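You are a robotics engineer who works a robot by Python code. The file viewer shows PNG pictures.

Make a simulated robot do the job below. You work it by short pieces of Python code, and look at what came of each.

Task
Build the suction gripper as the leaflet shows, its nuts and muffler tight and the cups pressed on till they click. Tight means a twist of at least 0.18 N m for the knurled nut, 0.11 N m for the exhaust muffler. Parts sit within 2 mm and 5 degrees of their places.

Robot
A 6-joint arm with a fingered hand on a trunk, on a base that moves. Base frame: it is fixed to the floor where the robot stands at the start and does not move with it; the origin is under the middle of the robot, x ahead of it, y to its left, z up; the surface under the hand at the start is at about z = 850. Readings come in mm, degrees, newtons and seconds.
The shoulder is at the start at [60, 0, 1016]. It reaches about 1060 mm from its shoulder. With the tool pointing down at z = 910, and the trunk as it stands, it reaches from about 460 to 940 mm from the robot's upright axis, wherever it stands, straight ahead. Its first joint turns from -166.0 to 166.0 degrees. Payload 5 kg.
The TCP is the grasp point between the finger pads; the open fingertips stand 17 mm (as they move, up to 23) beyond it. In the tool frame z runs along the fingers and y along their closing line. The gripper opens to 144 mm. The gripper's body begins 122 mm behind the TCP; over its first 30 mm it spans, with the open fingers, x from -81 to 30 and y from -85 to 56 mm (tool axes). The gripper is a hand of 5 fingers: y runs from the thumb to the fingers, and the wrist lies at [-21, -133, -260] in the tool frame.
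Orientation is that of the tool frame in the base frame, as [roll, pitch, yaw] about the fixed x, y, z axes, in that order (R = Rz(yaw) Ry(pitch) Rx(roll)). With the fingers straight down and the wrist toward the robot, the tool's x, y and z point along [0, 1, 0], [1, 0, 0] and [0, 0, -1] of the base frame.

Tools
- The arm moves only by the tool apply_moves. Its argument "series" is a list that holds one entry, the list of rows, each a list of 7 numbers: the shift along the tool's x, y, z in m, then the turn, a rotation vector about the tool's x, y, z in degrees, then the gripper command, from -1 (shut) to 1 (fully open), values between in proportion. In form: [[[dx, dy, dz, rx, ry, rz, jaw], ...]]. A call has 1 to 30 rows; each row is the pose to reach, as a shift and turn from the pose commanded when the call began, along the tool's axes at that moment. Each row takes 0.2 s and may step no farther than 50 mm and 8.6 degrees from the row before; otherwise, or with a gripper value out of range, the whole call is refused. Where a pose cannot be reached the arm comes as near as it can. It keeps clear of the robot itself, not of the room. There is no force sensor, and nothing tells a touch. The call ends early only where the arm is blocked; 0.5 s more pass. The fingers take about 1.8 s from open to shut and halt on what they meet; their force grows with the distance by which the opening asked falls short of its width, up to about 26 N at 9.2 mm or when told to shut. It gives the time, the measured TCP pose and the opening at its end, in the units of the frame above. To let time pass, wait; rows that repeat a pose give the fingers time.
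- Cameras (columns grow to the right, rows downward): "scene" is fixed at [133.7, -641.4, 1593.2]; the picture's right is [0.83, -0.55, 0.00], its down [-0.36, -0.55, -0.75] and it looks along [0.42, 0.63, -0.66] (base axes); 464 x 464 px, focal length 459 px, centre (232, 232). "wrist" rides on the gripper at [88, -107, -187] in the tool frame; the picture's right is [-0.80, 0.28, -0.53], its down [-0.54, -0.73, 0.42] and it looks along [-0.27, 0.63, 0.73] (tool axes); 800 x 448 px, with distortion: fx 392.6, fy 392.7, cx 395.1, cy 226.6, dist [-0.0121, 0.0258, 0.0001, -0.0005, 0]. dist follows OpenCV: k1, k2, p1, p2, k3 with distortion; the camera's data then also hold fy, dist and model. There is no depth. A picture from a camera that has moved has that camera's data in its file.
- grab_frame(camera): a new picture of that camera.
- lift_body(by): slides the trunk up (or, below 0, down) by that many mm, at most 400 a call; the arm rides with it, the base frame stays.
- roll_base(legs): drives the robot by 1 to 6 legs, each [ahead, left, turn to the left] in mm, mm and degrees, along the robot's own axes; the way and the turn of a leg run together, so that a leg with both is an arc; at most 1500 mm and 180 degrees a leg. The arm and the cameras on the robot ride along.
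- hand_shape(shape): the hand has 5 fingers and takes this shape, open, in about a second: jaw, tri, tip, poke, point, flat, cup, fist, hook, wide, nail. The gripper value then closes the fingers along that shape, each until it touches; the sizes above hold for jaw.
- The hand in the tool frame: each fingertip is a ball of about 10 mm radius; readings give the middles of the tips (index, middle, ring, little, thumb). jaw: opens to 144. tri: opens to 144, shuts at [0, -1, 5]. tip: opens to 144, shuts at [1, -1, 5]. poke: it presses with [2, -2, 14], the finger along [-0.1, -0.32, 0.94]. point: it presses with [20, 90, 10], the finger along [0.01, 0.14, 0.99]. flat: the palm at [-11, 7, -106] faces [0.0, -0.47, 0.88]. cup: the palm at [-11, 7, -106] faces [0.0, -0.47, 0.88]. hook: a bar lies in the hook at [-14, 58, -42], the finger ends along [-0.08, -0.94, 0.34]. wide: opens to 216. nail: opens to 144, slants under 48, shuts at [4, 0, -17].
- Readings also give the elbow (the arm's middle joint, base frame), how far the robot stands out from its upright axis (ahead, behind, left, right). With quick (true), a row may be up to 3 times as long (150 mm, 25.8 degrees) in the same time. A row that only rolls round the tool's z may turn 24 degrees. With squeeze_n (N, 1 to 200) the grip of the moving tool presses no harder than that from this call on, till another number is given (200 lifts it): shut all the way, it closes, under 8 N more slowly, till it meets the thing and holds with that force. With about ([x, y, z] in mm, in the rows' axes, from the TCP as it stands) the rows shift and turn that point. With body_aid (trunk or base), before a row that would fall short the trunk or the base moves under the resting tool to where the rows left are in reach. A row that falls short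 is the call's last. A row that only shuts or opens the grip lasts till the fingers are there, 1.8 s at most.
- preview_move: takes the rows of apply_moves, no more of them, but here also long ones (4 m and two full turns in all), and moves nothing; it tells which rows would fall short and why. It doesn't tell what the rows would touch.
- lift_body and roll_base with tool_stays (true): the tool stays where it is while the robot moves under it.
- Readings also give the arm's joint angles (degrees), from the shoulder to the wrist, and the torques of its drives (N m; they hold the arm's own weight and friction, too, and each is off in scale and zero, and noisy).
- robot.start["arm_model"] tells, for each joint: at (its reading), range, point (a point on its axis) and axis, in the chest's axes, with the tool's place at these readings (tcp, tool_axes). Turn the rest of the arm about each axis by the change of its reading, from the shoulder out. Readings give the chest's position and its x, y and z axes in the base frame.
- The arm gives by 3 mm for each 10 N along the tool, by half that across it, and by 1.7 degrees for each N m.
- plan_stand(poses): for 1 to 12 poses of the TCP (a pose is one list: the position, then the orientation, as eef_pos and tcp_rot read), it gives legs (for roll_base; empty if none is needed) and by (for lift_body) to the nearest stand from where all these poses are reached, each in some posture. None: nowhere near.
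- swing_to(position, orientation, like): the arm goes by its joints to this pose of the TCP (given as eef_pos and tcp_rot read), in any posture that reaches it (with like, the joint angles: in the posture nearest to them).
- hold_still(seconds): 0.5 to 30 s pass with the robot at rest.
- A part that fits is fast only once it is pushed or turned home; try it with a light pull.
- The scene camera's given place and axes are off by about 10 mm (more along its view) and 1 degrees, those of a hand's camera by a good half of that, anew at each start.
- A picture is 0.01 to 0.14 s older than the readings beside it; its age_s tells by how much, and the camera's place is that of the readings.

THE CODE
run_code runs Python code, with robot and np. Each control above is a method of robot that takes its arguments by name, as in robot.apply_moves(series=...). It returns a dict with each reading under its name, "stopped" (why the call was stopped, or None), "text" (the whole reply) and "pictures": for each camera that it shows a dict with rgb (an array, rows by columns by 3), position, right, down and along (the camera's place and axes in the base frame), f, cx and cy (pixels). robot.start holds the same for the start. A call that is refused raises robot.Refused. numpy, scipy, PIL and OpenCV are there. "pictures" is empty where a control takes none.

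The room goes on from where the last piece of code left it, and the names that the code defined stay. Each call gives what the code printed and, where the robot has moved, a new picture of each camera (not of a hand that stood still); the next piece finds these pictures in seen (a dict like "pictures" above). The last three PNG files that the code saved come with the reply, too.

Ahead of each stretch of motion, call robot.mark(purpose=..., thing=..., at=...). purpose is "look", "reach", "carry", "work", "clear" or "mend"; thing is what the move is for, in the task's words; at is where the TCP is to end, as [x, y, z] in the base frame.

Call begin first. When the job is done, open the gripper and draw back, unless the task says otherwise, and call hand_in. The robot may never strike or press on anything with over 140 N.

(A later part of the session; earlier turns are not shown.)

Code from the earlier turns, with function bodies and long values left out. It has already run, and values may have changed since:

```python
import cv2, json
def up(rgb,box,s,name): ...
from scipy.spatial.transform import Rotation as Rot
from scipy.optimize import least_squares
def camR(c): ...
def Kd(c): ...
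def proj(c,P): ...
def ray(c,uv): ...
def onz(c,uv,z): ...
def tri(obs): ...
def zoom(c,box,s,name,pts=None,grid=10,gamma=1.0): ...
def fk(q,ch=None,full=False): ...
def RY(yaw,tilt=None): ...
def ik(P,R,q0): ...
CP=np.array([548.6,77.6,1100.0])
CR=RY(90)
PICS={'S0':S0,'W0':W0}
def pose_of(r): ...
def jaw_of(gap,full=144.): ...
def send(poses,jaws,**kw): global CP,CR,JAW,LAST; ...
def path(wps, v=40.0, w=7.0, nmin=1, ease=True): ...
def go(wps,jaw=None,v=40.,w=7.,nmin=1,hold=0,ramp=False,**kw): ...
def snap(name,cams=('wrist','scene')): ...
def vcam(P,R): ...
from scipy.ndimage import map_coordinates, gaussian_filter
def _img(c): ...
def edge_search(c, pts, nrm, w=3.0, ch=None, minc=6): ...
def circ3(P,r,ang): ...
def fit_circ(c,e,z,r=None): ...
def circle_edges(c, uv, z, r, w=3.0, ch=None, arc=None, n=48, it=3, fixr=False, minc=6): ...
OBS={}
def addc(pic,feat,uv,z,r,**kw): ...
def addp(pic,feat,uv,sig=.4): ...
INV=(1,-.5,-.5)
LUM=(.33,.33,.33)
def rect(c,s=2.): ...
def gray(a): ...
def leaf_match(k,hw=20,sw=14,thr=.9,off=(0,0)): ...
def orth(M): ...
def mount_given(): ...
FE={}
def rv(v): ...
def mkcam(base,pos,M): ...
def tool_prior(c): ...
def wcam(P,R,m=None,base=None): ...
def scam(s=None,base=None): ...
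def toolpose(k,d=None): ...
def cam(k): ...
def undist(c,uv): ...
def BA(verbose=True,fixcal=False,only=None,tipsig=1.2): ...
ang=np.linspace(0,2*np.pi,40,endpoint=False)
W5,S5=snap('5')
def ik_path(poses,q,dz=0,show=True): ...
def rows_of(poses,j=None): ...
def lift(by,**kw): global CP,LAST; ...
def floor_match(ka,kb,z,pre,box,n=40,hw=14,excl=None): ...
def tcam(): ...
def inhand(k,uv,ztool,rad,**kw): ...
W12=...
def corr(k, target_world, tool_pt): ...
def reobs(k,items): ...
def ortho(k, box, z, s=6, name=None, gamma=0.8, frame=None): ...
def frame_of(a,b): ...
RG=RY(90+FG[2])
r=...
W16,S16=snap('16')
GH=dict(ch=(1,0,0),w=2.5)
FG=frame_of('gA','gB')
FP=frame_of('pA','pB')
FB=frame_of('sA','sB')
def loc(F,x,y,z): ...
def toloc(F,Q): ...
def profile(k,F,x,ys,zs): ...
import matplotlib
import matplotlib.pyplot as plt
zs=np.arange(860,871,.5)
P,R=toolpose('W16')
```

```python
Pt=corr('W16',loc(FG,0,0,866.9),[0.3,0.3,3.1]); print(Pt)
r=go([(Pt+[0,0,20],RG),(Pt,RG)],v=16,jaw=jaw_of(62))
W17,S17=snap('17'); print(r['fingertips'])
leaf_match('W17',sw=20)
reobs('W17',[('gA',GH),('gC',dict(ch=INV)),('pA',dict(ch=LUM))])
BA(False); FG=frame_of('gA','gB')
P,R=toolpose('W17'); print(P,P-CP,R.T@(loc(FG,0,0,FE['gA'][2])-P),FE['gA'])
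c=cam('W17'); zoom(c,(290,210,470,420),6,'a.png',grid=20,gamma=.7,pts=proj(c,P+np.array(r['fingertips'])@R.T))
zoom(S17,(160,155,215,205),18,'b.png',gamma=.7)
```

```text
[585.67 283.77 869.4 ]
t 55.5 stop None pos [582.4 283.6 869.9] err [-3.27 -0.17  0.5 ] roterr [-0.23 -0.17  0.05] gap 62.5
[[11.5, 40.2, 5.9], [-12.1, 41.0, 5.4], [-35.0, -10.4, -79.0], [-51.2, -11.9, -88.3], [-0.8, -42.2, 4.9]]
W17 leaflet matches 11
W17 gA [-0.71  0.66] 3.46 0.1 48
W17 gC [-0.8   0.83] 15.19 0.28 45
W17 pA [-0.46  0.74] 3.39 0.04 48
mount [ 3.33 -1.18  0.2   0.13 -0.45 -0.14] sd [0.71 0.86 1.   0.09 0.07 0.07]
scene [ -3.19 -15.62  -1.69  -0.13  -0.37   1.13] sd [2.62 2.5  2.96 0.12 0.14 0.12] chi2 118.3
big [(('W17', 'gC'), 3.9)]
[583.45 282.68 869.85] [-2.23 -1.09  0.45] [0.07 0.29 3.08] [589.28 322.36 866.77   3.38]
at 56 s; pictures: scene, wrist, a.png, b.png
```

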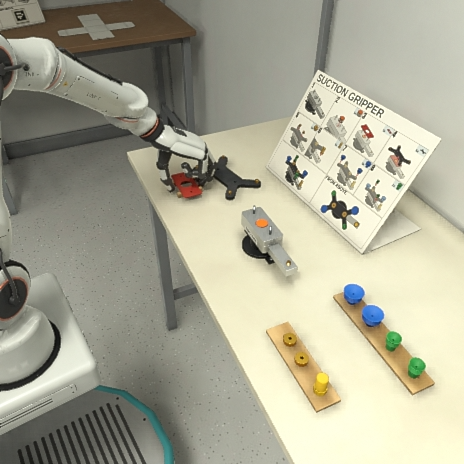

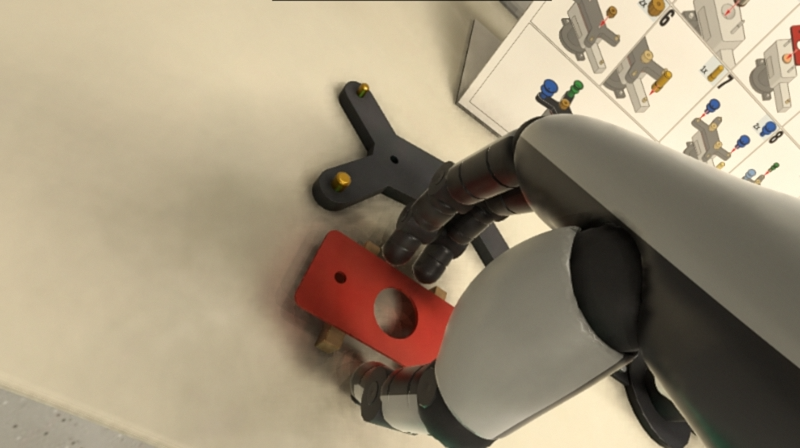

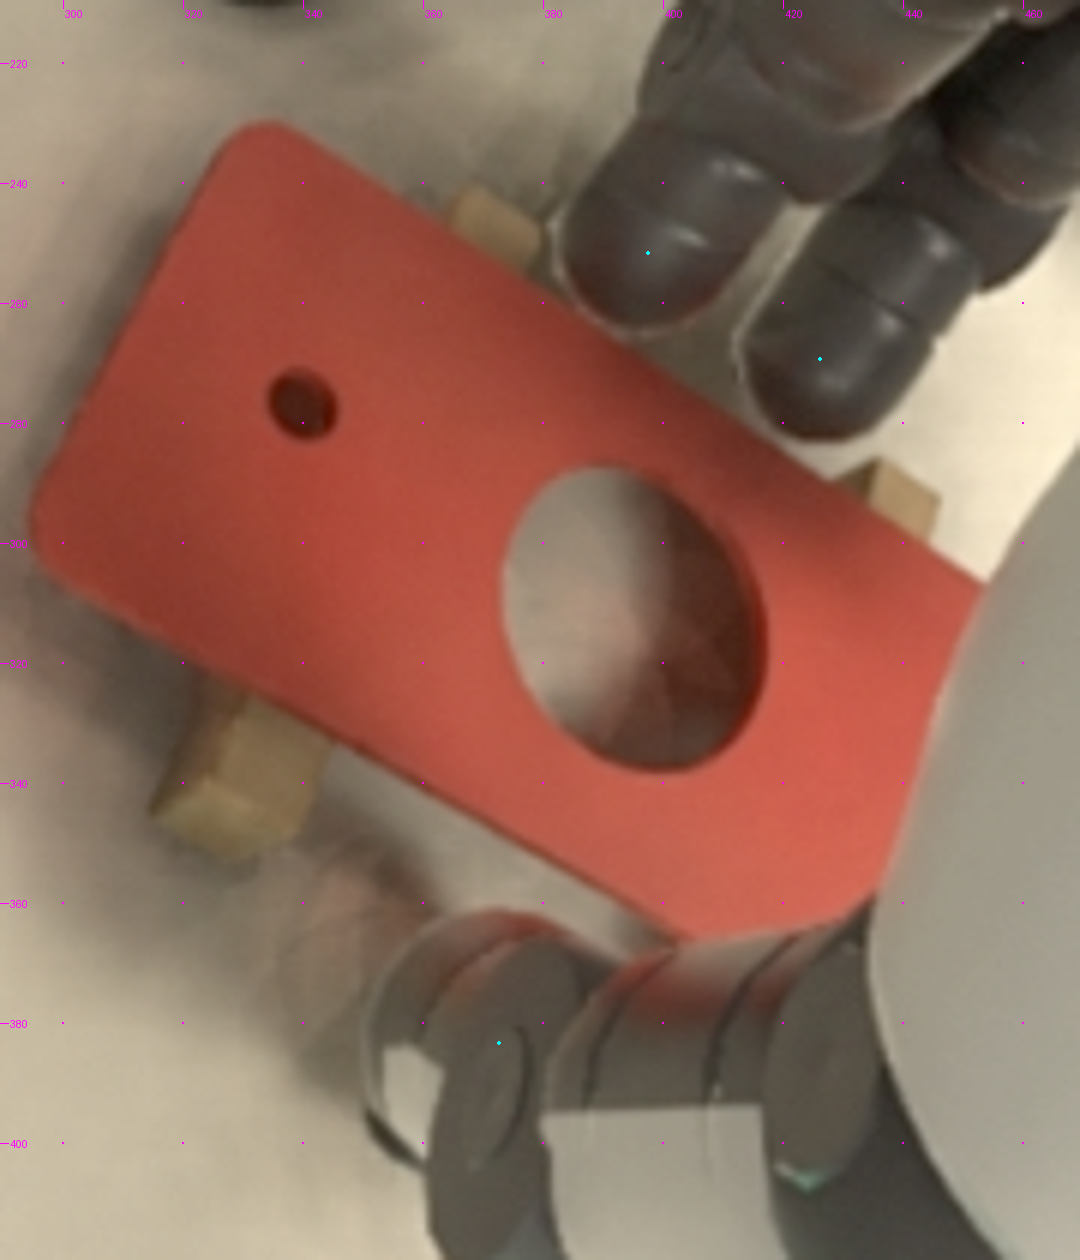

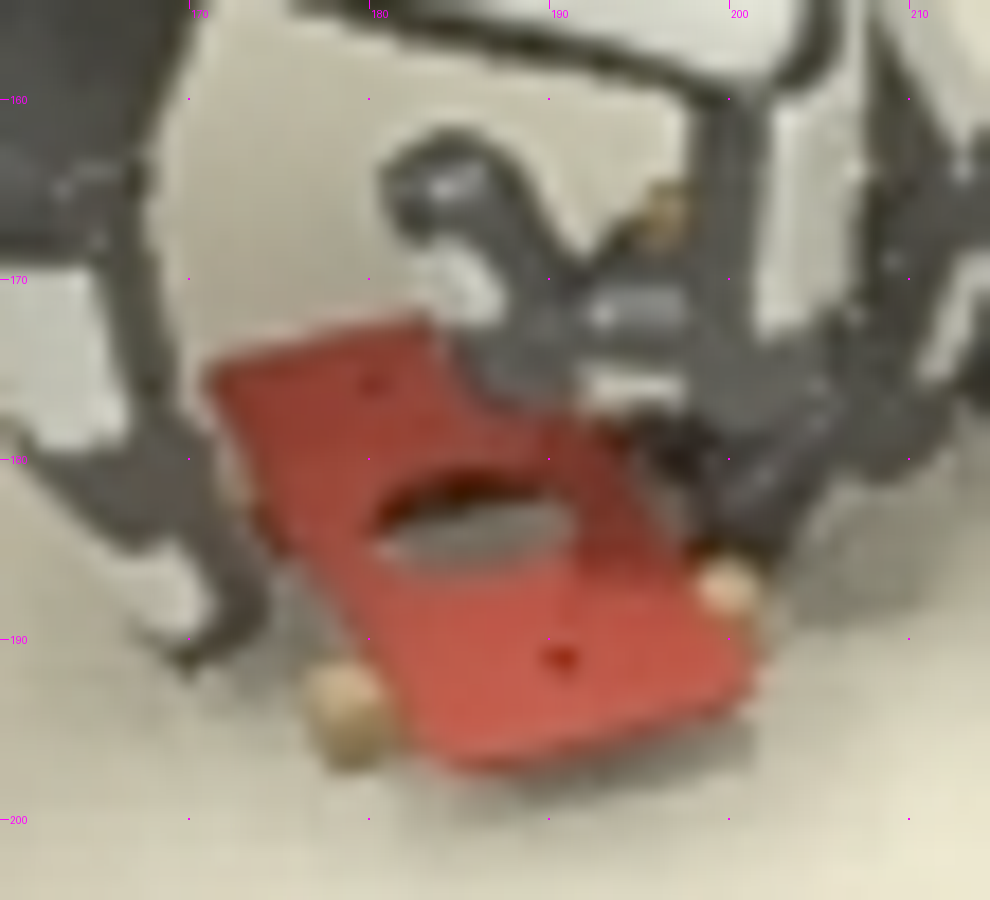

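```python
del OBS['W17','gC']; del OBS['W16','gC']
r=send([(CP,CR)]*5,[-1]*5,squeeze_n=4); print(r['fingertips'])
W18,=snap('18',('wrist',))
r=go([(CP+[0,0,8],CR)],v=4,nmin=2); print(r['fingertips'])
W19,S19=snap('19')
zoom(W18,(290,210,470,420),5,'a.png',grid=20,gamma=.7); zoom(W19,(290,210,470,420),5,'b.png',grid=20,gamma=.7)
```

```text
t 58.2 stop None pos [583.5 281.7 871.1] err [-2.17 -2.07  1.7 ] roterr [-0.24 -0.27  0.15] gap 49.0
[[11.5, 32.5, 5.5], [-12.3, 34.3, 4.9], [-35.9, -7.8, -87.7], [-52.2, -9.4, -96.3], [-0.2, -35.9, 3.6]]
t 59.1 stop None pos [584.2 281.8 878.7] err [-1.47 -1.97  1.3 ] roterr [-0.32 -0.16  0.15] gap 49.0
[[11.5, 32.5, 5.5], [-12.3, 34.3, 4.9], [-35.9, -7.8, -87.7], [-52.2, -9.4, -96.3], [-0.2, -35.9, 3.6]]
at 59 s; pictures: scene, wrist, a.png, b.png
```

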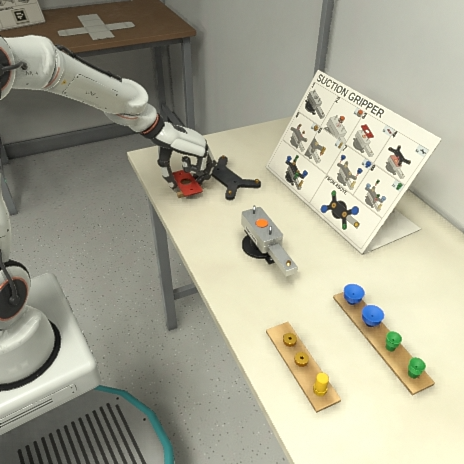

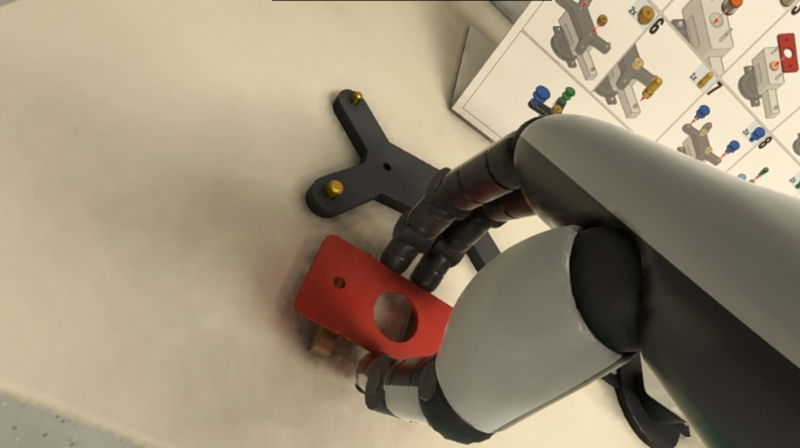

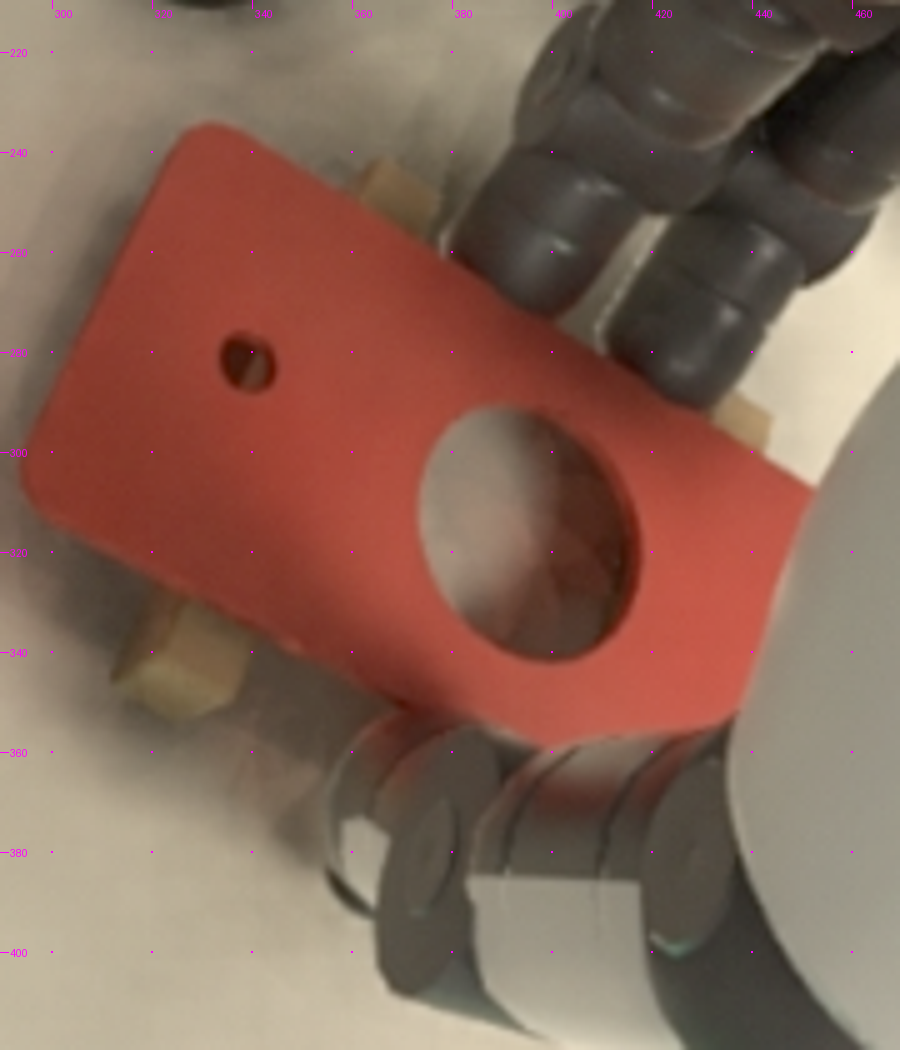

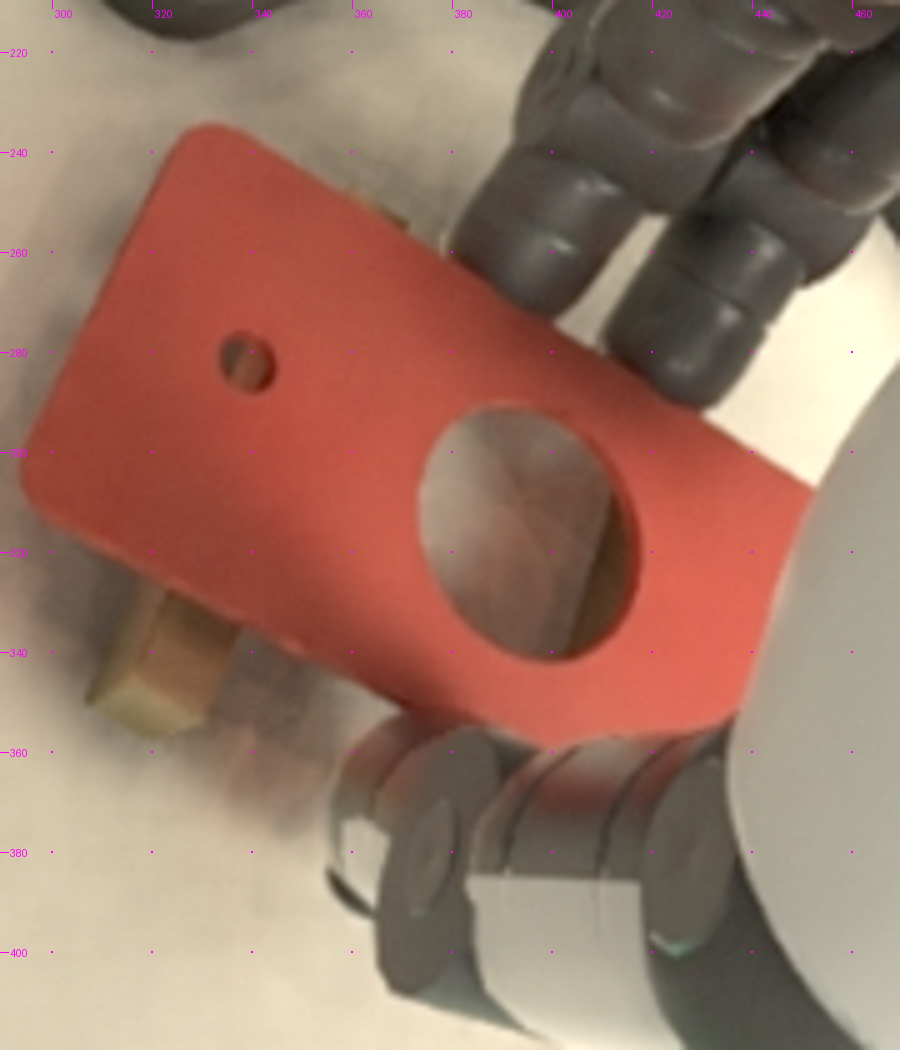

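```python
RB=RY(90+FB[2])
robot.mark(purpose='carry',thing='gasket',at=[FB[0],FB[1],926.])
r=go([(CP+[0,-3,40],CR),([600,190,965],RB),([FB[0]-3,FB[1]+40,975],RB),([FB[0]+2,FB[1]+2,968],RB)],v=30); print(r['fingertips'])
W20,S20=snap('20')
zoom(W20,(270,210,470,420),5,'b.png',grid=20,gamma=.7); zoom(S20,(232,180,302,255),14,'a.png',gamma=.8)
```

```text
t 63.2 stop None pos [623.5 -15.5 970.3] err [-1.89 -1.41  2.3 ] roterr [-0.23 -0.17  0.15] gap 46.9
[[11.5, 32.5, 5.5], [-12.3, 34.3, 4.9], [-36.2, -8.6, -88.5], [-52.0, -9.9, -96.3], [-0.2, -35.9, 3.6]]
at 63 s; pictures: scene, wrist, b.png, a.png
```

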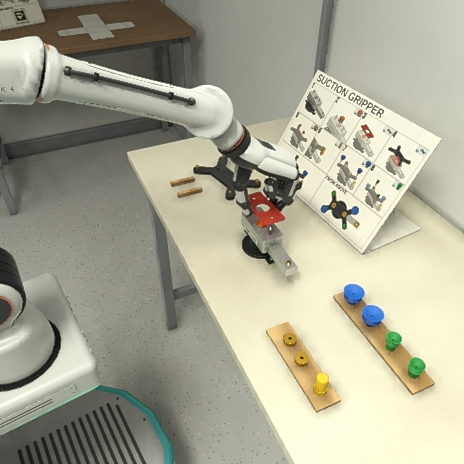

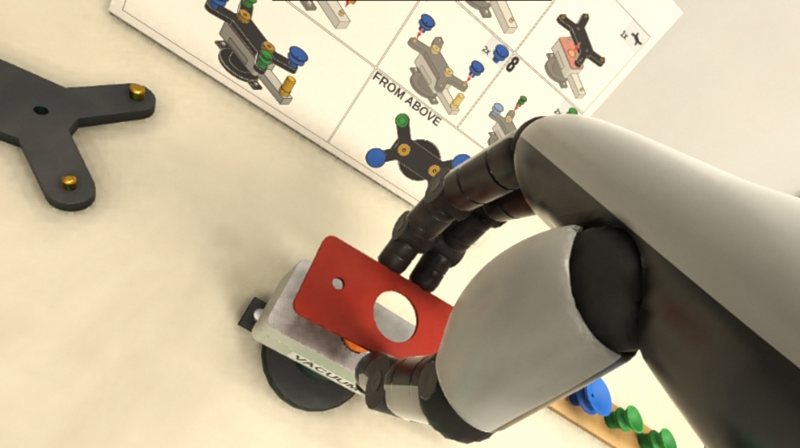

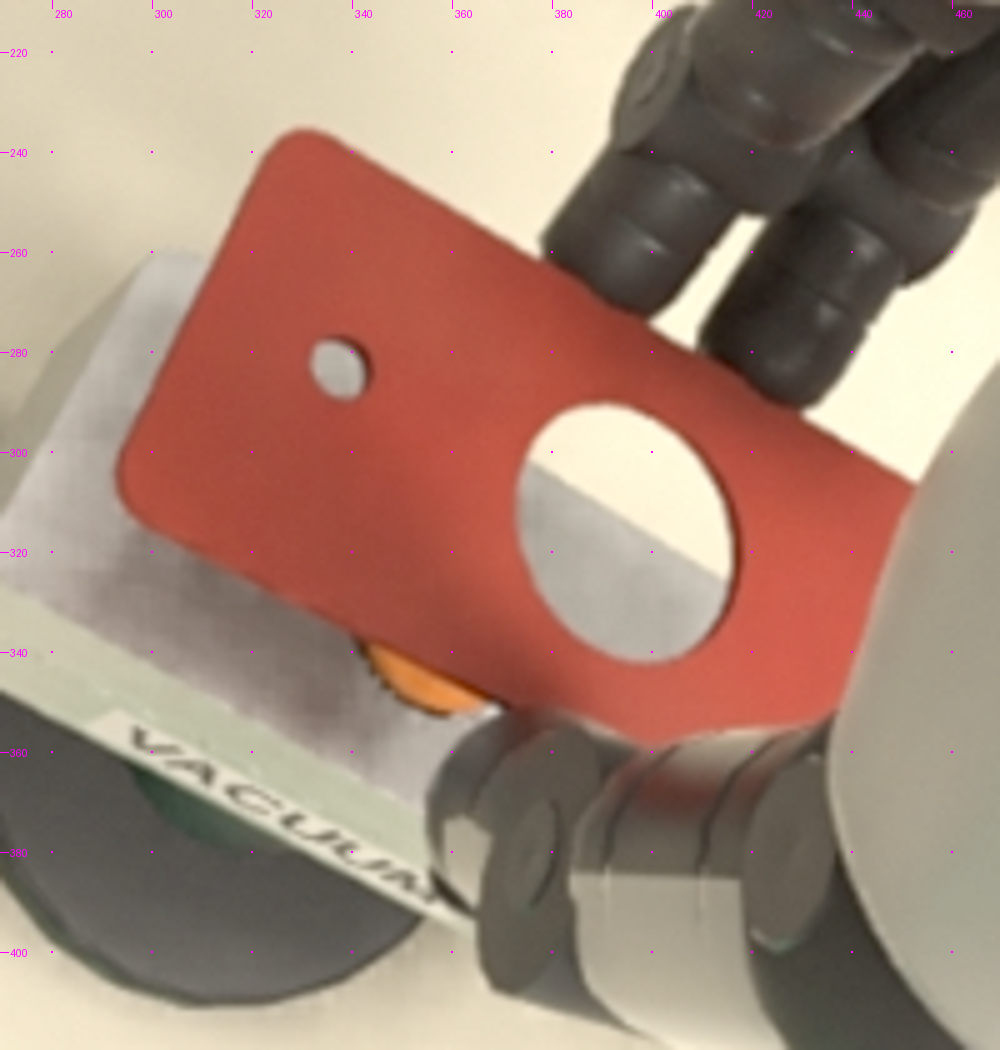

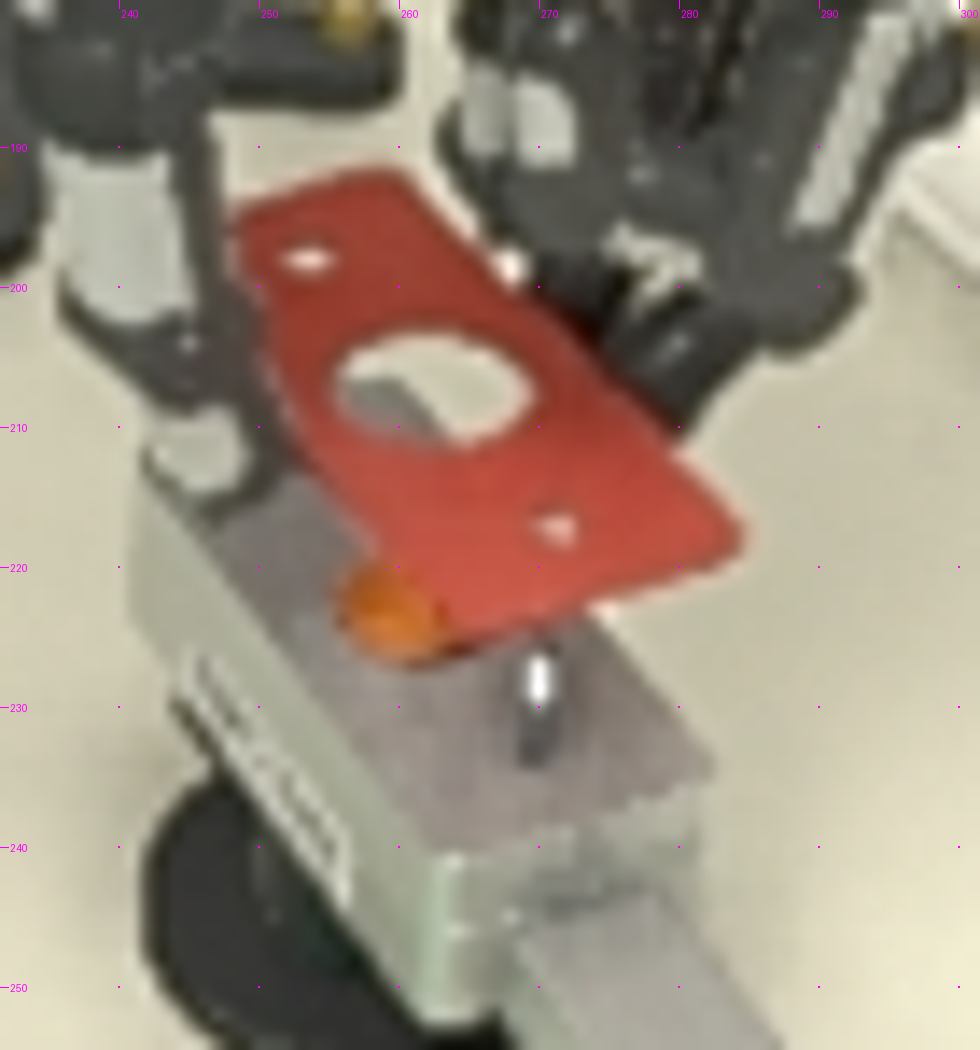

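```python
PATCH={}
def newpatch(f,k,P,n,h=7.):
    c=cam(k); uv=proj(c,P)[0]; PATCH[f]=(k,uv,np.array(n,float),h); addp(k,f,uv,.2); FE[f]=np.r_[P,0.]
def patch_match(k,fs=None,thr=.9,sw=3.,quiet=False):
    out=[]
    for f in (fs or PATCH):
        ref,uv,n,h=PATCH[f]
        if ref==k: continue
        c0=cam(ref); c1=cam(k); d=ray(c0,uv)[0]; Q=c0['position']+d*((FE[f][:3]-c0['position'])@n/(d@n))
        a=np.cross(n,[0,0,1.]) if abs(n[2])<.9 else np.array([1.,0,0]); a/=np.linalg.norm(a); b=np.cross(n,a); st=.33
        def samp(c,kk,hh):
            m=int(round(hh/st)); g=np.arange(-m,m+1)*st; U,V=np.meshgrid(g,g); p=proj(c,(Q+U[...,None]*a+V[...,None]*b).reshape(-1,3))
            if p.min()<1 or p[:,0].max()>PICS[kk]['rgb'].shape[1]-2 or p[:,1].max()>PICS[kk]['rgb'].shape[0]-2: return None,m
            return map_coordinates(_img(PICS[kk]).mean(2),[p[:,1],p[:,0]],order=1).reshape(U.shape).astype(np.float32),m
        T,m0=samp(c0,ref,h); I,m1=samp(c1,k,h+sw)
        if I is None or T is None: continue
        m=cv2.matchTemplate(I,T,cv2.TM_CCOEFF_NORMED); j,i=np.unravel_index(m.argmax(),m.shape)
        if m[j,i]<thr or i in(0,m.shape[1]-1) or j in(0,m.shape[0]-1): continue
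        di=.5*(m[j,i-1]-m[j,i+1])/(m[j,i-1]-2*m[j,i]+m[j,i+1]); dj=.5*(m[j-1,i]-m[j+1,i])/(m[j-1,i]-2*m[j,i]+m[j+1,i])
        addp(k,f,proj(c1,Q+((i+di-(m1-m0))*a+(j+dj-(m1-m0))*b)*st)[0],.25); out.append(f)
    if not quiet: print(k,'patches',out)
FB=frame_of('sA','sB'); nB=loc(FB,-1,0,0)-loc(FB,0,0,0)
c=cam('W12')
for i,y in enumerate((22,10,-2)):
    d=ray(c,[(297,358),(314,367),(330,376)][i])[0]; Q0=loc(FB,-26,0,900); Q=c['position']+d*((Q0-c['position'])@nB/(d@nB)); print(toloc(FB,Q),Q[2]); newpatch('L_vac%d'%i,'W12',Q,nB,7)
for k in('W0','W5','W13','W14','W15','W20'): patch_match(k,thr=.85)
leaf_match('W20',sw=20); reobs('W20',[('pB',dict(ch=LUM))])
# underside rim of the round foot
for k,arc in(('W0',[(80,180)]),('W5',[(90,190)]),('W12',[(70,190)]),('W13',[(70,190)]),('W14',[(70,190)]),('W15',[(70,190)]),('W20',[(70,190)])):
    c=cam(k); e,Pc,rr,sd=circle_edges(c,proj(c,loc(FB,0,0,850.5))[0],850.5,43,w=6,ch=LUM,arc=arc,n=96); print(k,toloc(FB,Pc),rr,sd)
BA(False)
for k,nm in(('W12','a.png'),('W15','b.png')):
    c=cam(k); A_=FE['sA'][:3]; uv=proj(c,A_+[0,0,10])[0]
    zoom(c,(uv[0]-25,uv[1]-20,uv[0]+25,uv[1]+20),16,nm,pts=np.vstack([proj(c,circ3(A_+[0,0,h],rr_,ang[::2])) for h,rr_ in((0,3),(22,2.5))]))
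c=cam('W5'); A_=FE['sB'][:3]; uv=proj(c,A_+[0,0,10])[0]
zoom(c,(uv[0]-25,uv[1]-20,uv[0]+25,uv[1]+20),16,'c.png',pts=np.vstack([proj(c,circ3(A_+[0,0,h],rr_,ang[::2])) for h,rr_ in((0,3),(22,2.5))]))
```

```text
[[-26.    19.58]] 892.4246090291917
[[-26.     6.26]] 893.7875343480689
[[-26.    -6.98]] 894.1113896764533
W0 patches ['L_vac0', 'L_vac1', 'L_vac2']
W5 patches ['L_vac0', 'L_vac1', 'L_vac2']
W13 patches ['L_vac0', 'L_vac1', 'L_vac2']
W14 patches ['L_vac0', 'L_vac1', 'L_vac2']
W15 patches ['L_vac0', 'L_vac1']
W20 patches ['L_vac0', 'L_vac1', 'L_vac2']
W20 leaflet matches 10
W20 pB [ 0.41 -0.01] 3.55 0.04 45
W0 [[-0.41  0.46]] 44.474966235492985 0.13286609257501417
W5 [[-0.29  0.45]] 44.62776322366423 0.1191294895996705
W12 [[0.22 0.3 ]] 45.07807259220208 0.13982403561454917
W13 [[0.14 0.26]] 45.02063180032506 0.09561835880087358
W14 [[0.13 0.33]] 45.02423848601837 0.14523454653586101
W15 [[-0.02  0.4 ]] 44.91070884314952 0.15115201819550336
W20 [[ 0.35 -0.12]] 45.03399841180192 0.14211589087229598
mount [ 3.44 -1.12  0.16  0.15 -0.47 -0.13] sd [0.69 0.85 0.98 0.09 0.07 0.07]
scene [ -3.11 -15.23  -0.98  -0.16  -0.34   1.11] sd [2.58 2.46 2.94 0.12 0.14 0.11] chi2 100.6
big []
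at 63 s; pictures: a.png, b.png, c.png
```

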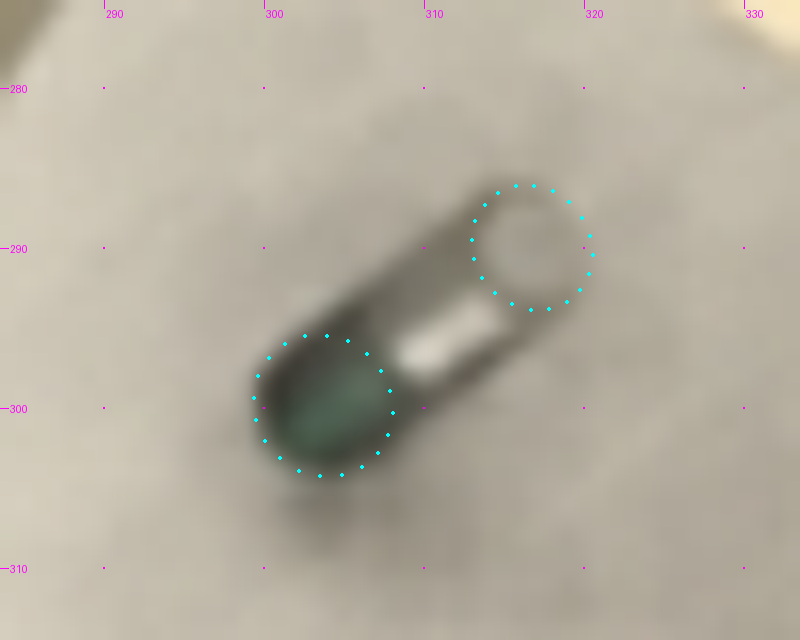

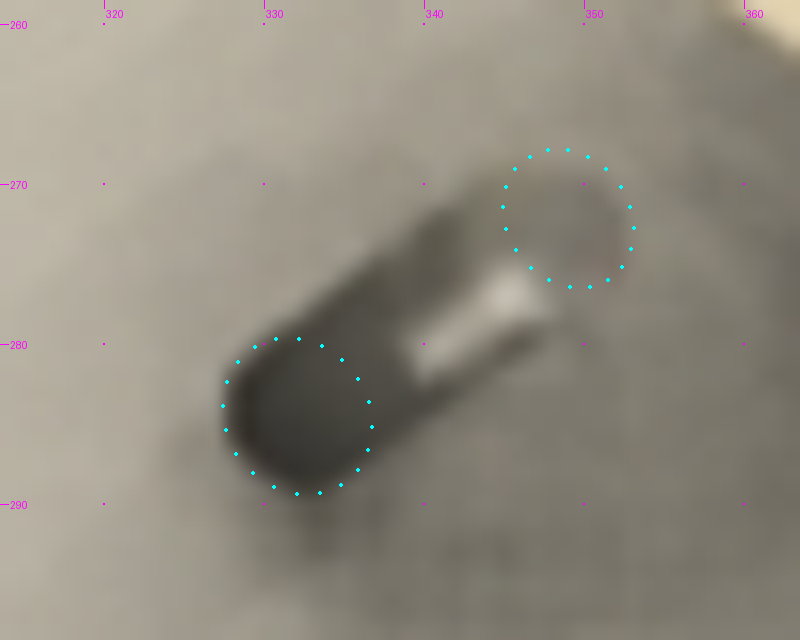

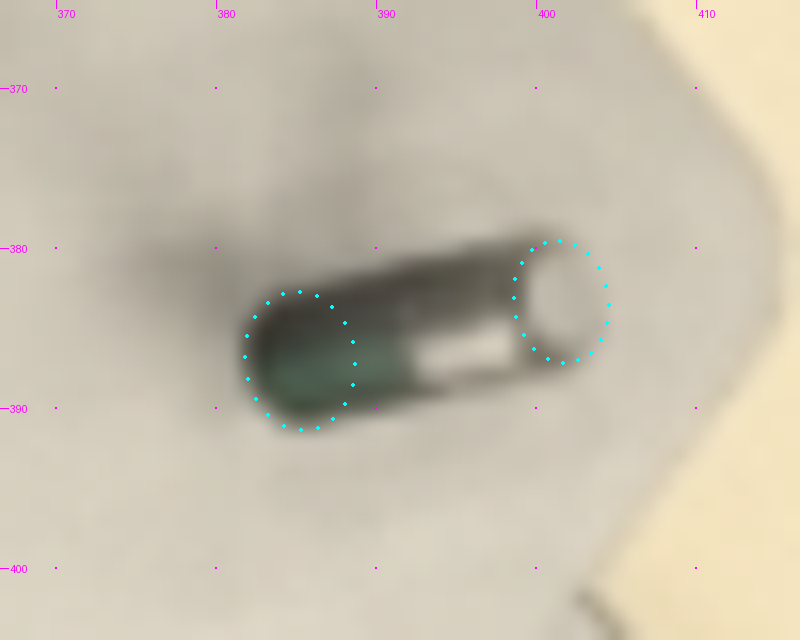

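```python
def seg(p0,p1,n,step=2.):
    p0=np.array(p0,float);p1=np.array(p1,float); m=max(2,int(np.linalg.norm(p1-p0)/step)); return [(p0+(p1-p0)*t,np.array(n,float)/np.linalg.norm(n)) for t in np.linspace(0,1,m)]
def arcm(c,r,a0,a1,n,sgn=1): return [(np.array(c)+r*np.array([np.cos(a),np.sin(a)]),sgn*np.array([np.cos(a),np.sin(a)])) for a in np.radians(np.linspace(a0,a1,n))]
def fit_plate(views,Pw,Rw,thick,it=4,w0=4.,prior=(3,3,3,3,3,3),draw=None):
    # views: list of (camera, model pts, channel weights, sigma px); pose of the top face; silhouette edges
    x=np.zeros(6+len(views))
    for k in range(it):
        P=Pw+x[:3]; R=rv(x[3:6])@Rw; data=[]
        for c,model,ch,sg in views:
            m=np.array([np.r_[p,0] for p,_ in model]); n=np.array([np.r_[q,0] for _,q in model])
            face=((c['position']-(P+m@R.T))*(n@R.T)).sum(1)>0; m[face,2]=-thick
            t=np.c_[-n[:,1],n[:,0],0*n[:,0]]
            u=proj(c,P+m@R.T); tt=proj(c,P+(m+.2*t)@R.T)-u; nn=np.c_[tt[:,1],-tt[:,0]]; nn/=np.linalg.norm(nn,axis=1)[:,None]
            nn*=np.sign((nn*(proj(c,P+(m+.2*n)@R.T)-u)).sum(1))[:,None]
            e=edge_search(c,u,nn,w0 if k==0 else 2.,ch); ok=~np.isnan(e[:,0]); data.append((c,m[ok],nn[ok],e[ok],sg))
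        def f(x):
            P=Pw+x[:3]; R=rv(x[3:6])@Rw
            return np.concatenate([(((proj(c,P+m@R.T)-e)*nn).sum(1)+x[6+i])/sg for i,(c,m,nn,e,sg) in enumerate(data)]+[x[:6]/np.array(prior),x[6:]/.3])
        o=least_squares(f,x,loss='soft_l1'); x=o.x
    sd=np.sqrt(np.diag(np.linalg.inv(o.jac.T@o.jac))); print('fit rms',round(o.fun.std(),2),'bias',x[6:],'sd',sd[:6])
    return Pw+x[:3],rv(x[3:6])@Rw,data
GM_W=seg((26,27),(26,50),(1,0))+seg((26,-27),(26,-42),(1,0))+seg((-18,58),(18,58),(0,1))+seg((-26,20),(-26,50),(-1,0))+arcm((0,0),15.3,0,350,36,-1)+arcm((0,40),3.5,0,330,12,-1)
GM_S=seg((26,-30),(26,-52),(1,0),3)+seg((0,-58),(18,-58),(0,-1),3)+seg((-26,-20),(-26,-36),(-1,0),3)+seg((-18,58),(18,58),(0,1),3)+arcm((0,0),15.3,0,340,18,-1)
RZ=lambda a: rv([0,0,a])
def gasket_pose(k,P0,R0,scene=True,t=2.):
    v=[(cam('W'+k),GM_W,(-.6,.8,.3),.2)]
    if scene: v.append((cam('S'+k),GM_S,(-.6,.8,.3),.6))
    return fit_plate(v,P0,R0,t)
Pg,Rg,_=gasket_pose('17',loc(FG,0,0,866.8),RZ(FG[2]),False); print('on sticks',Pg-loc(FG,0,0,866.8),Rot.from_matrix(Rg@RZ(FG[2]).T).as_rotvec(degrees=True))
P,R=toolpose('W20')
for t in(1.5,2,3):
  for sc in(False,True):
    Pg,Rg,dat=gasket_pose('20',P+R@[0,-1.5,3],RZ(FB[2]+1.5),sc,t); print(t,sc,'tool',R.T@(Pg-P),'vs body',toloc(FB,Pg),Pg[2],Rot.from_matrix(RZ(FB[2]).T@Rg).as_rotvec(degrees=True))
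zoom(W20,(280,220,470,370),6,'b.png',grid=20,gamma=.7,pts=dat[0][3]); zoom(S20,(240,185,295,235),16,'a.png',gamma=.8,pts=np.vstack([proj(dat[1][0],Pg+dat[1][1]@Rg.T),proj(dat[1][0],Pg+np.array([[0,40,-1],[0,-40,-1]])@Rg.T),proj(dat[1][0],FE['sB'][:3]+np.array([[0,0,0],[0,0,11],[0,0,22]]))]))
```

```text
fit rms 1.87 bias [0.] sd [0.12 0.1  0.23 0.2  0.15 0.12]
on sticks [ 0.09  0.2  -0.14] [ 0.06 -0.28  0.07]
fit rms 0.88 bias [-0.03] sd [0.09 0.09 0.19 0.18 0.14 0.1 ]
1.5 False tool [-0.31 -1.71  3.1 ] vs body [[-1.62 -0.18]] 966.502070889842 [-0.91 -0.27  2.25]
fit rms 0.77 bias [-0.03 -0.08] sd [0.08 0.07 0.15 0.16 0.13 0.09]
1.5 True tool [-0.33 -1.69  3.12] vs body [[-1.6  -0.19]] 966.4748706152919 [-0.95 -0.28  2.23]
fit rms 0.81 bias [-0.2] sd [0.08 0.08 0.17 0.18 0.14 0.1 ]
2 False tool [-0.3  -1.71  2.85] vs body [[-1.62 -0.16]] 966.7539862428669 [-1.05 -0.22  2.19]
fit rms 0.71 bias [-0.2  -0.14] sd [0.07 0.07 0.15 0.16 0.13 0.09]
2 True tool [-0.31 -1.69  2.87] vs body [[-1.6  -0.17]] 966.7326928829287 [-1.09 -0.23  2.18]
fit rms 0.95 bias [-0.54] sd [0.09 0.08 0.19 0.18 0.14 0.1 ]
3 False tool [-0.26 -1.71  2.33] vs body [[-1.63 -0.12]] 967.267360570482 [-1.4  -0.13  2.04]
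fit rms 0.82 bias [-0.54 -0.24] sd [0.08 0.07 0.15 0.16 0.13 0.09]
3 True tool [-0.26 -1.7   2.35] vs body [[-1.61 -0.13]] 967.2520357126016 [-1.42 -0.13  2.03]
at 63 s; pictures: b.png, a.png
```

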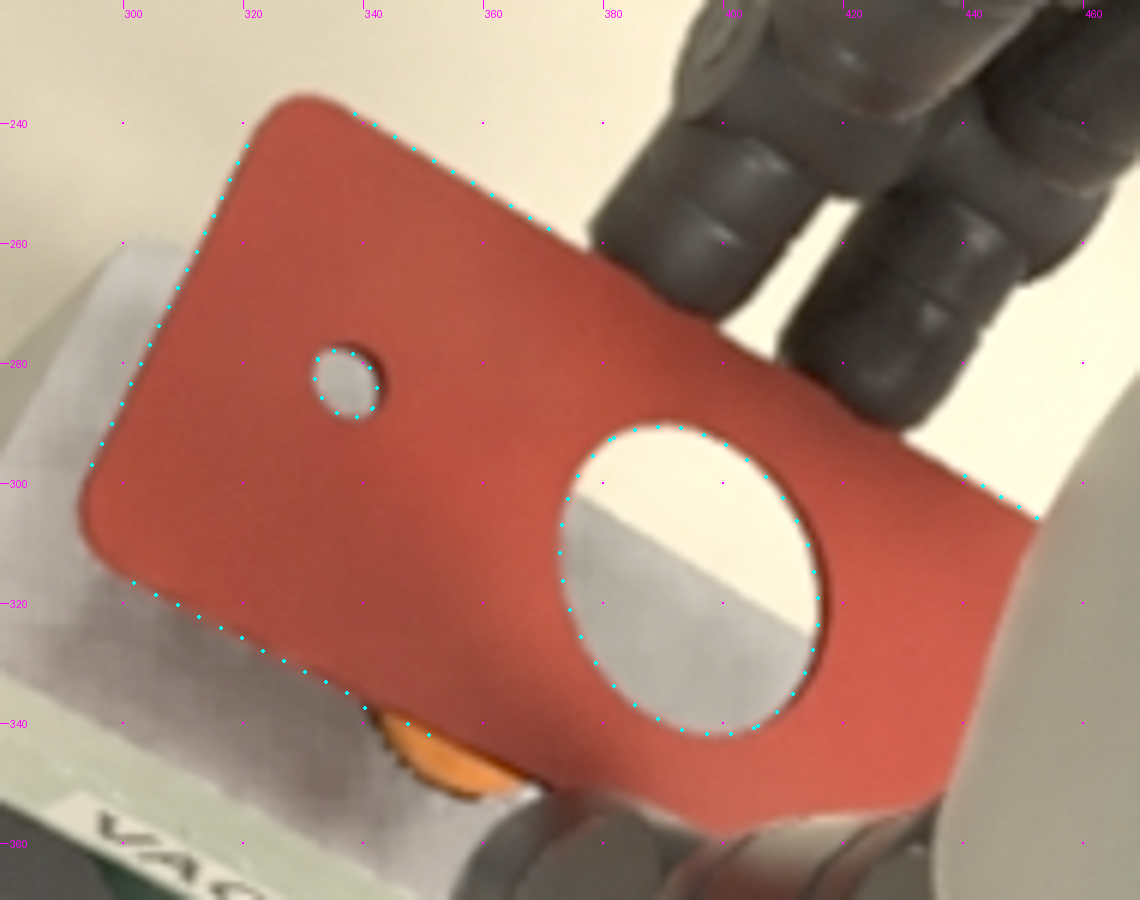

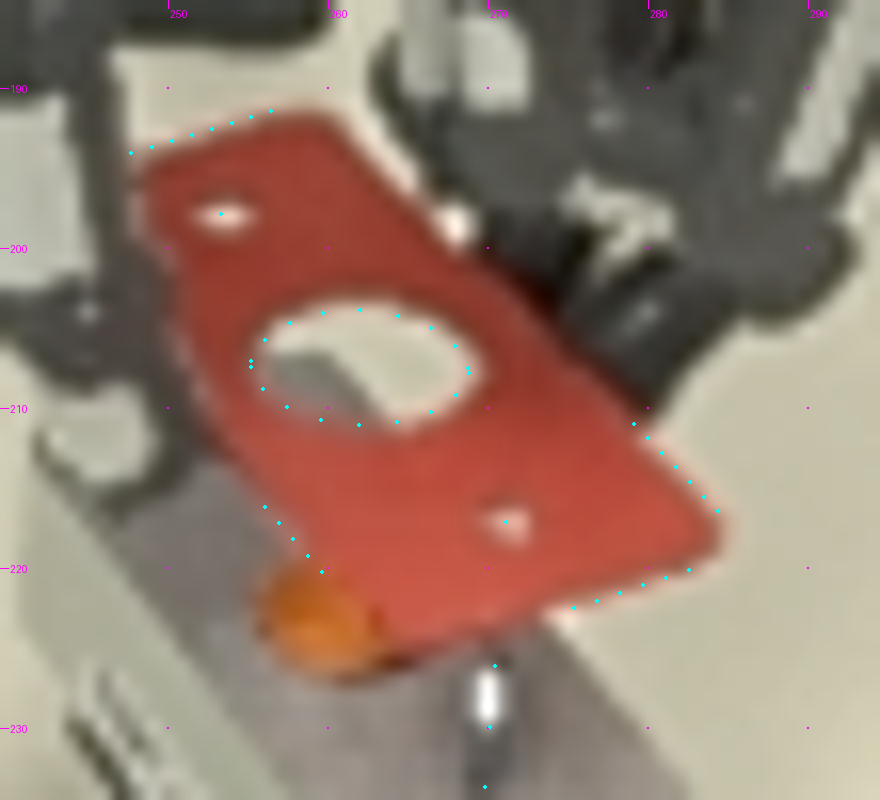

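```python
def place_cmd(k,Po,Ro,Pt,Rt):
    cp,cr=PICS[k]['cmd']; P,R=toolpose(k); dR=Rt@Ro.T
    Pn=np.array(Pt)+dR@(P-Po); return cp+(Pn-P),dR@cr
def centre_body():
    global FB
    FB=frame_of('sA','sB'); m=(np.array(FB[:2])*2+FE['hole'][:2])/3; FB=[m[0],m[1],FB[2]]; return FB
centre_body(); ZB=FE['hole'][2]; print(FB,ZB)
Pg,Rg,dat=gasket_pose('20',Pg,Rg,True,2)
P,R=toolpose('W20'); GH_P=R.T@(Pg-P); GH_R=R.T@Rg
Pc,Rc=place_cmd('W20',Pg,Rg,loc(FB,0,0,ZB+22+2+2.5),RZ(FB[2]))
r=go([(Pc+[0,0,8],Rc),(Pc,Rc)],v=7,w=1.5)
def relocate(n,extra=()):
    k='W'+n; leaf_match(k,sw=20); patch_match(k,thr=.85,quiet=True); reobs(k,list(extra)); BA(False); centre_body()
W21,S21=snap('21'); relocate('21',[('pB',dict(ch=LUM))])
P,R=toolpose('W21'); Pg,Rg,dat=gasket_pose('21',P+R@GH_P,R@GH_R,True,2)
print('vs body',toloc(FB,Pg),Pg[2]-FE['hole'][2],Rot.from_matrix(RZ(FB[2]).T@Rg).as_rotvec(degrees=True),R.T@(Pg-P))
zoom(W21,(280,220,470,400),6,'b.png',grid=20,gamma=.7); zoom(S21,(240,190,295,245),16,'a.png',gamma=.8)
```

```text
[np.float64(623.3287867463077), np.float64(-16.056974511837492), np.float64(-7.950341019566352)] 919.7718818387393
fit rms 0.71 bias [-0.2  -0.14] sd [0.07 0.07 0.15 0.16 0.13 0.09]
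t 64.4 stop None pos [625.9 -16.7 948.6] err [-0.97 -2.53  1.06] roterr [ 0.07 -0.26  0.23] gap 47.7
W21 leaflet matches 10
W21 pB [-0.05  0.16] 3.54 0.05 45
mount [ 3.49 -1.19  0.12  0.15 -0.47 -0.12] sd [0.68 0.84 0.97 0.09 0.07 0.07]
scene [ -3.18 -15.36  -1.09  -0.15  -0.35   1.12] sd [2.55 2.43 2.92 0.12 0.14 0.11] chi2 503.4
big [(('W21', 'L_4'), 19.9)]
fit rms 0.86 bias [-0.11 -0.01] sd [0.07 0.07 0.16 0.17 0.14 0.1 ]
vs body [[0.45 0.08]] 25.985085564856718 [ 0.02  0.43 -0.18] [-0.22 -1.55  2.87]
at 64 s; pictures: scene, wrist, b.png, a.png
```

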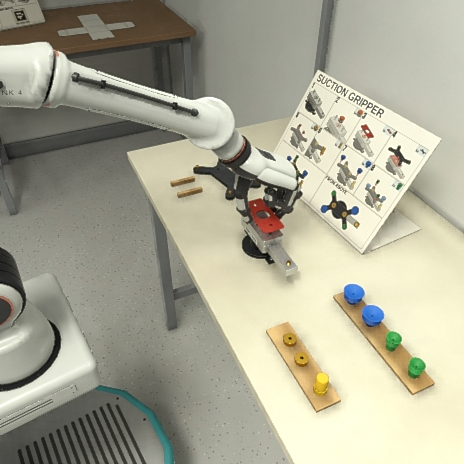

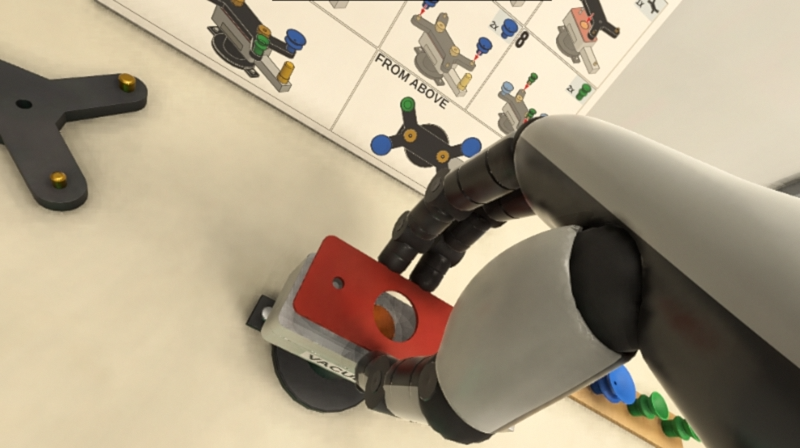

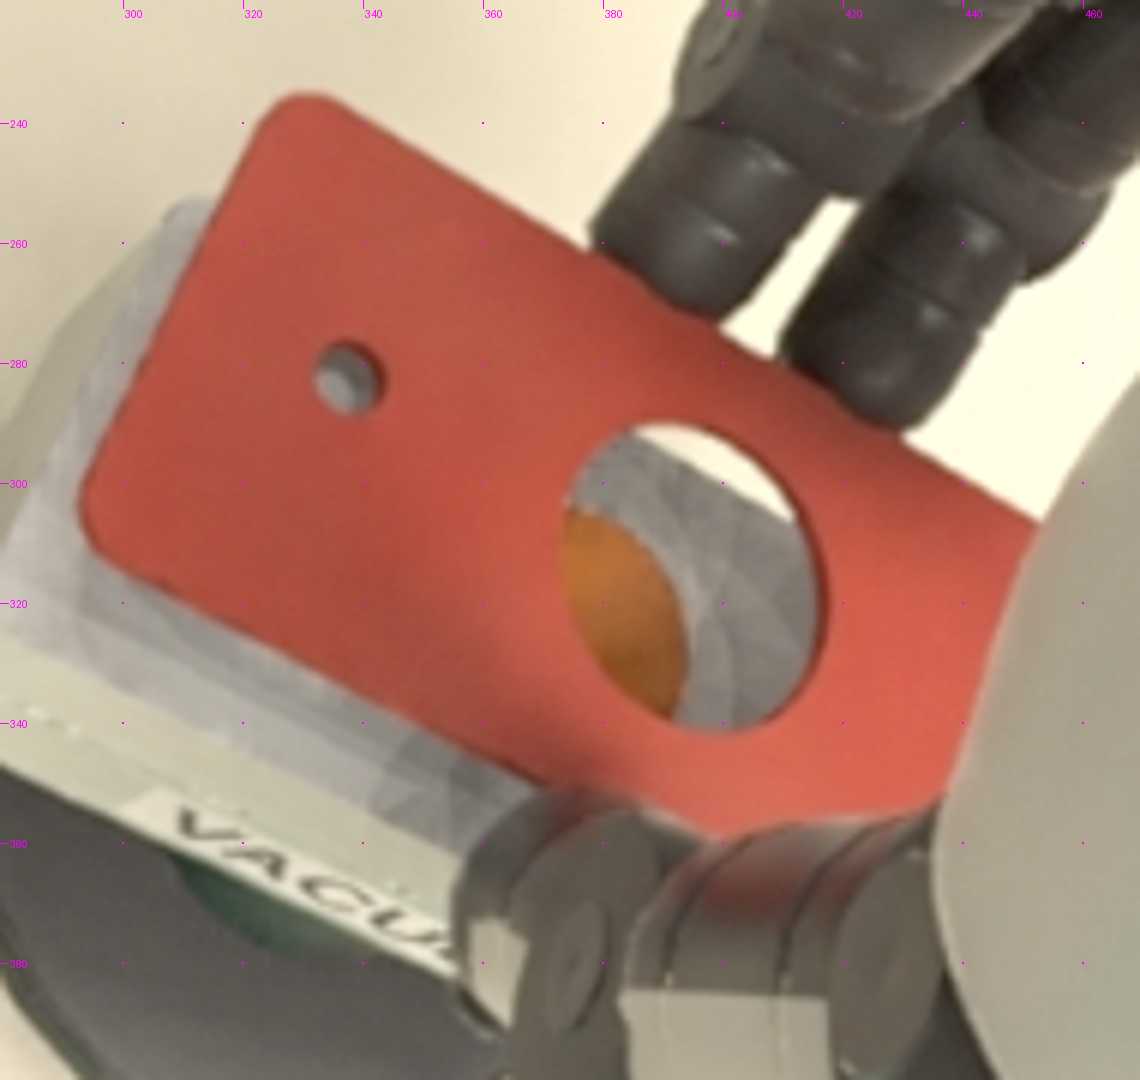

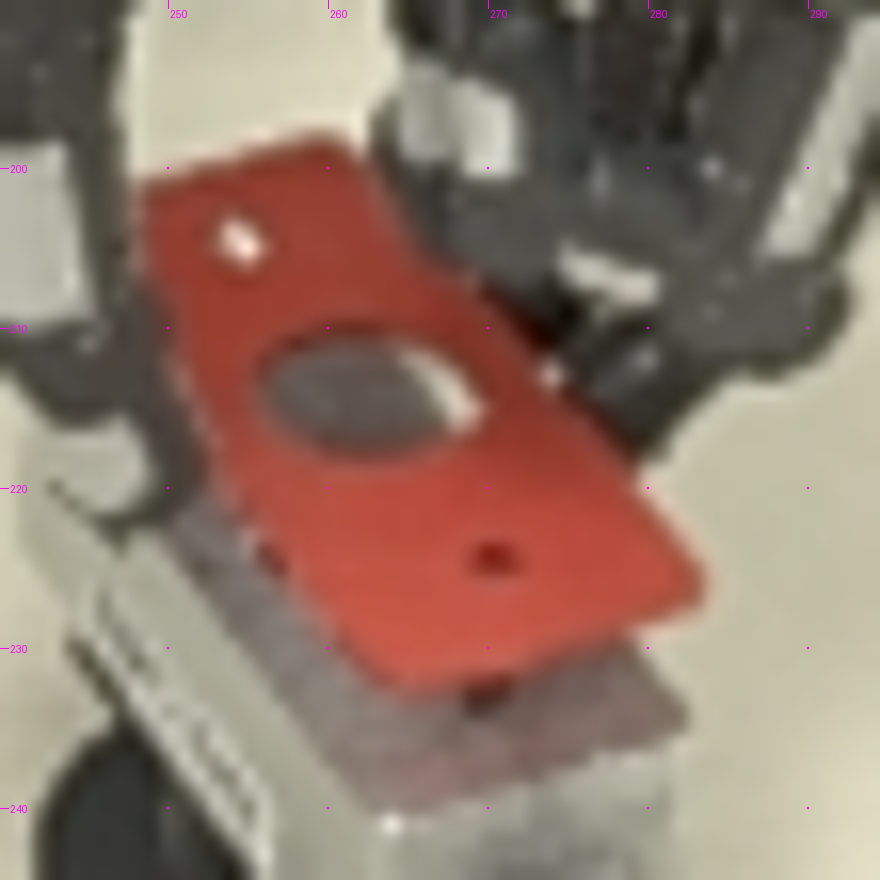

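```python
OBS.pop(('W21','L_4'),None)
Pc,Rc=place_cmd('W21',Pg,Rg,loc(FB,0,0,ZB+15),RZ(FB[2]))
r=go([(np.r_[Pc[:2],CP[2]-1],Rc),(Pc,Rc)],v=3,w=1.5)
W22,S22=snap('22'); relocate('22',[('pB',dict(ch=LUM))])
P,R=toolpose('W22'); Pg,Rg,dat=gasket_pose('22',P+R@GH_P,R@GH_R,True,2)
print('vs body',toloc(FB,Pg),Pg[2]-FE['hole'][2],Rot.from_matrix(RZ(FB[2]).T@Rg).as_rotvec(degrees=True),R.T@(Pg-P))
zoom(W22,(280,220,470,400),6,'b.png',grid=20,gamma=.7); zoom(S22,(240,190,295,245),16,'a.png',gamma=.8)
```

```text
t 65.7 stop None pos [625.7 -15.8 938.2] err [-0.69 -1.62  1.66] roterr [0.05 0.18 0.15] gap 47.8
W22 leaflet matches 9
W22 pB [0.19 0.05] 3.51 0.06 46
mount [ 3.36 -1.17  0.22  0.14 -0.47 -0.14] sd [0.66 0.83 0.96 0.09 0.07 0.06]
scene [ -2.95 -15.44  -1.25  -0.15  -0.36   1.13] sd [2.53 2.41 2.91 0.12 0.14 0.11] chi2 106.7
big []
fit rms 1.43 bias [-0.03  0.22] sd [0.08 0.07 0.16 0.17 0.14 0.1 ]
vs body [[-0.01  0.09]] 15.010847960989622 [-0.08  0.4  -0.32] [-0.4  -1.45  3.16]
at 66 s; pictures: scene, wrist, b.png, a.png
```

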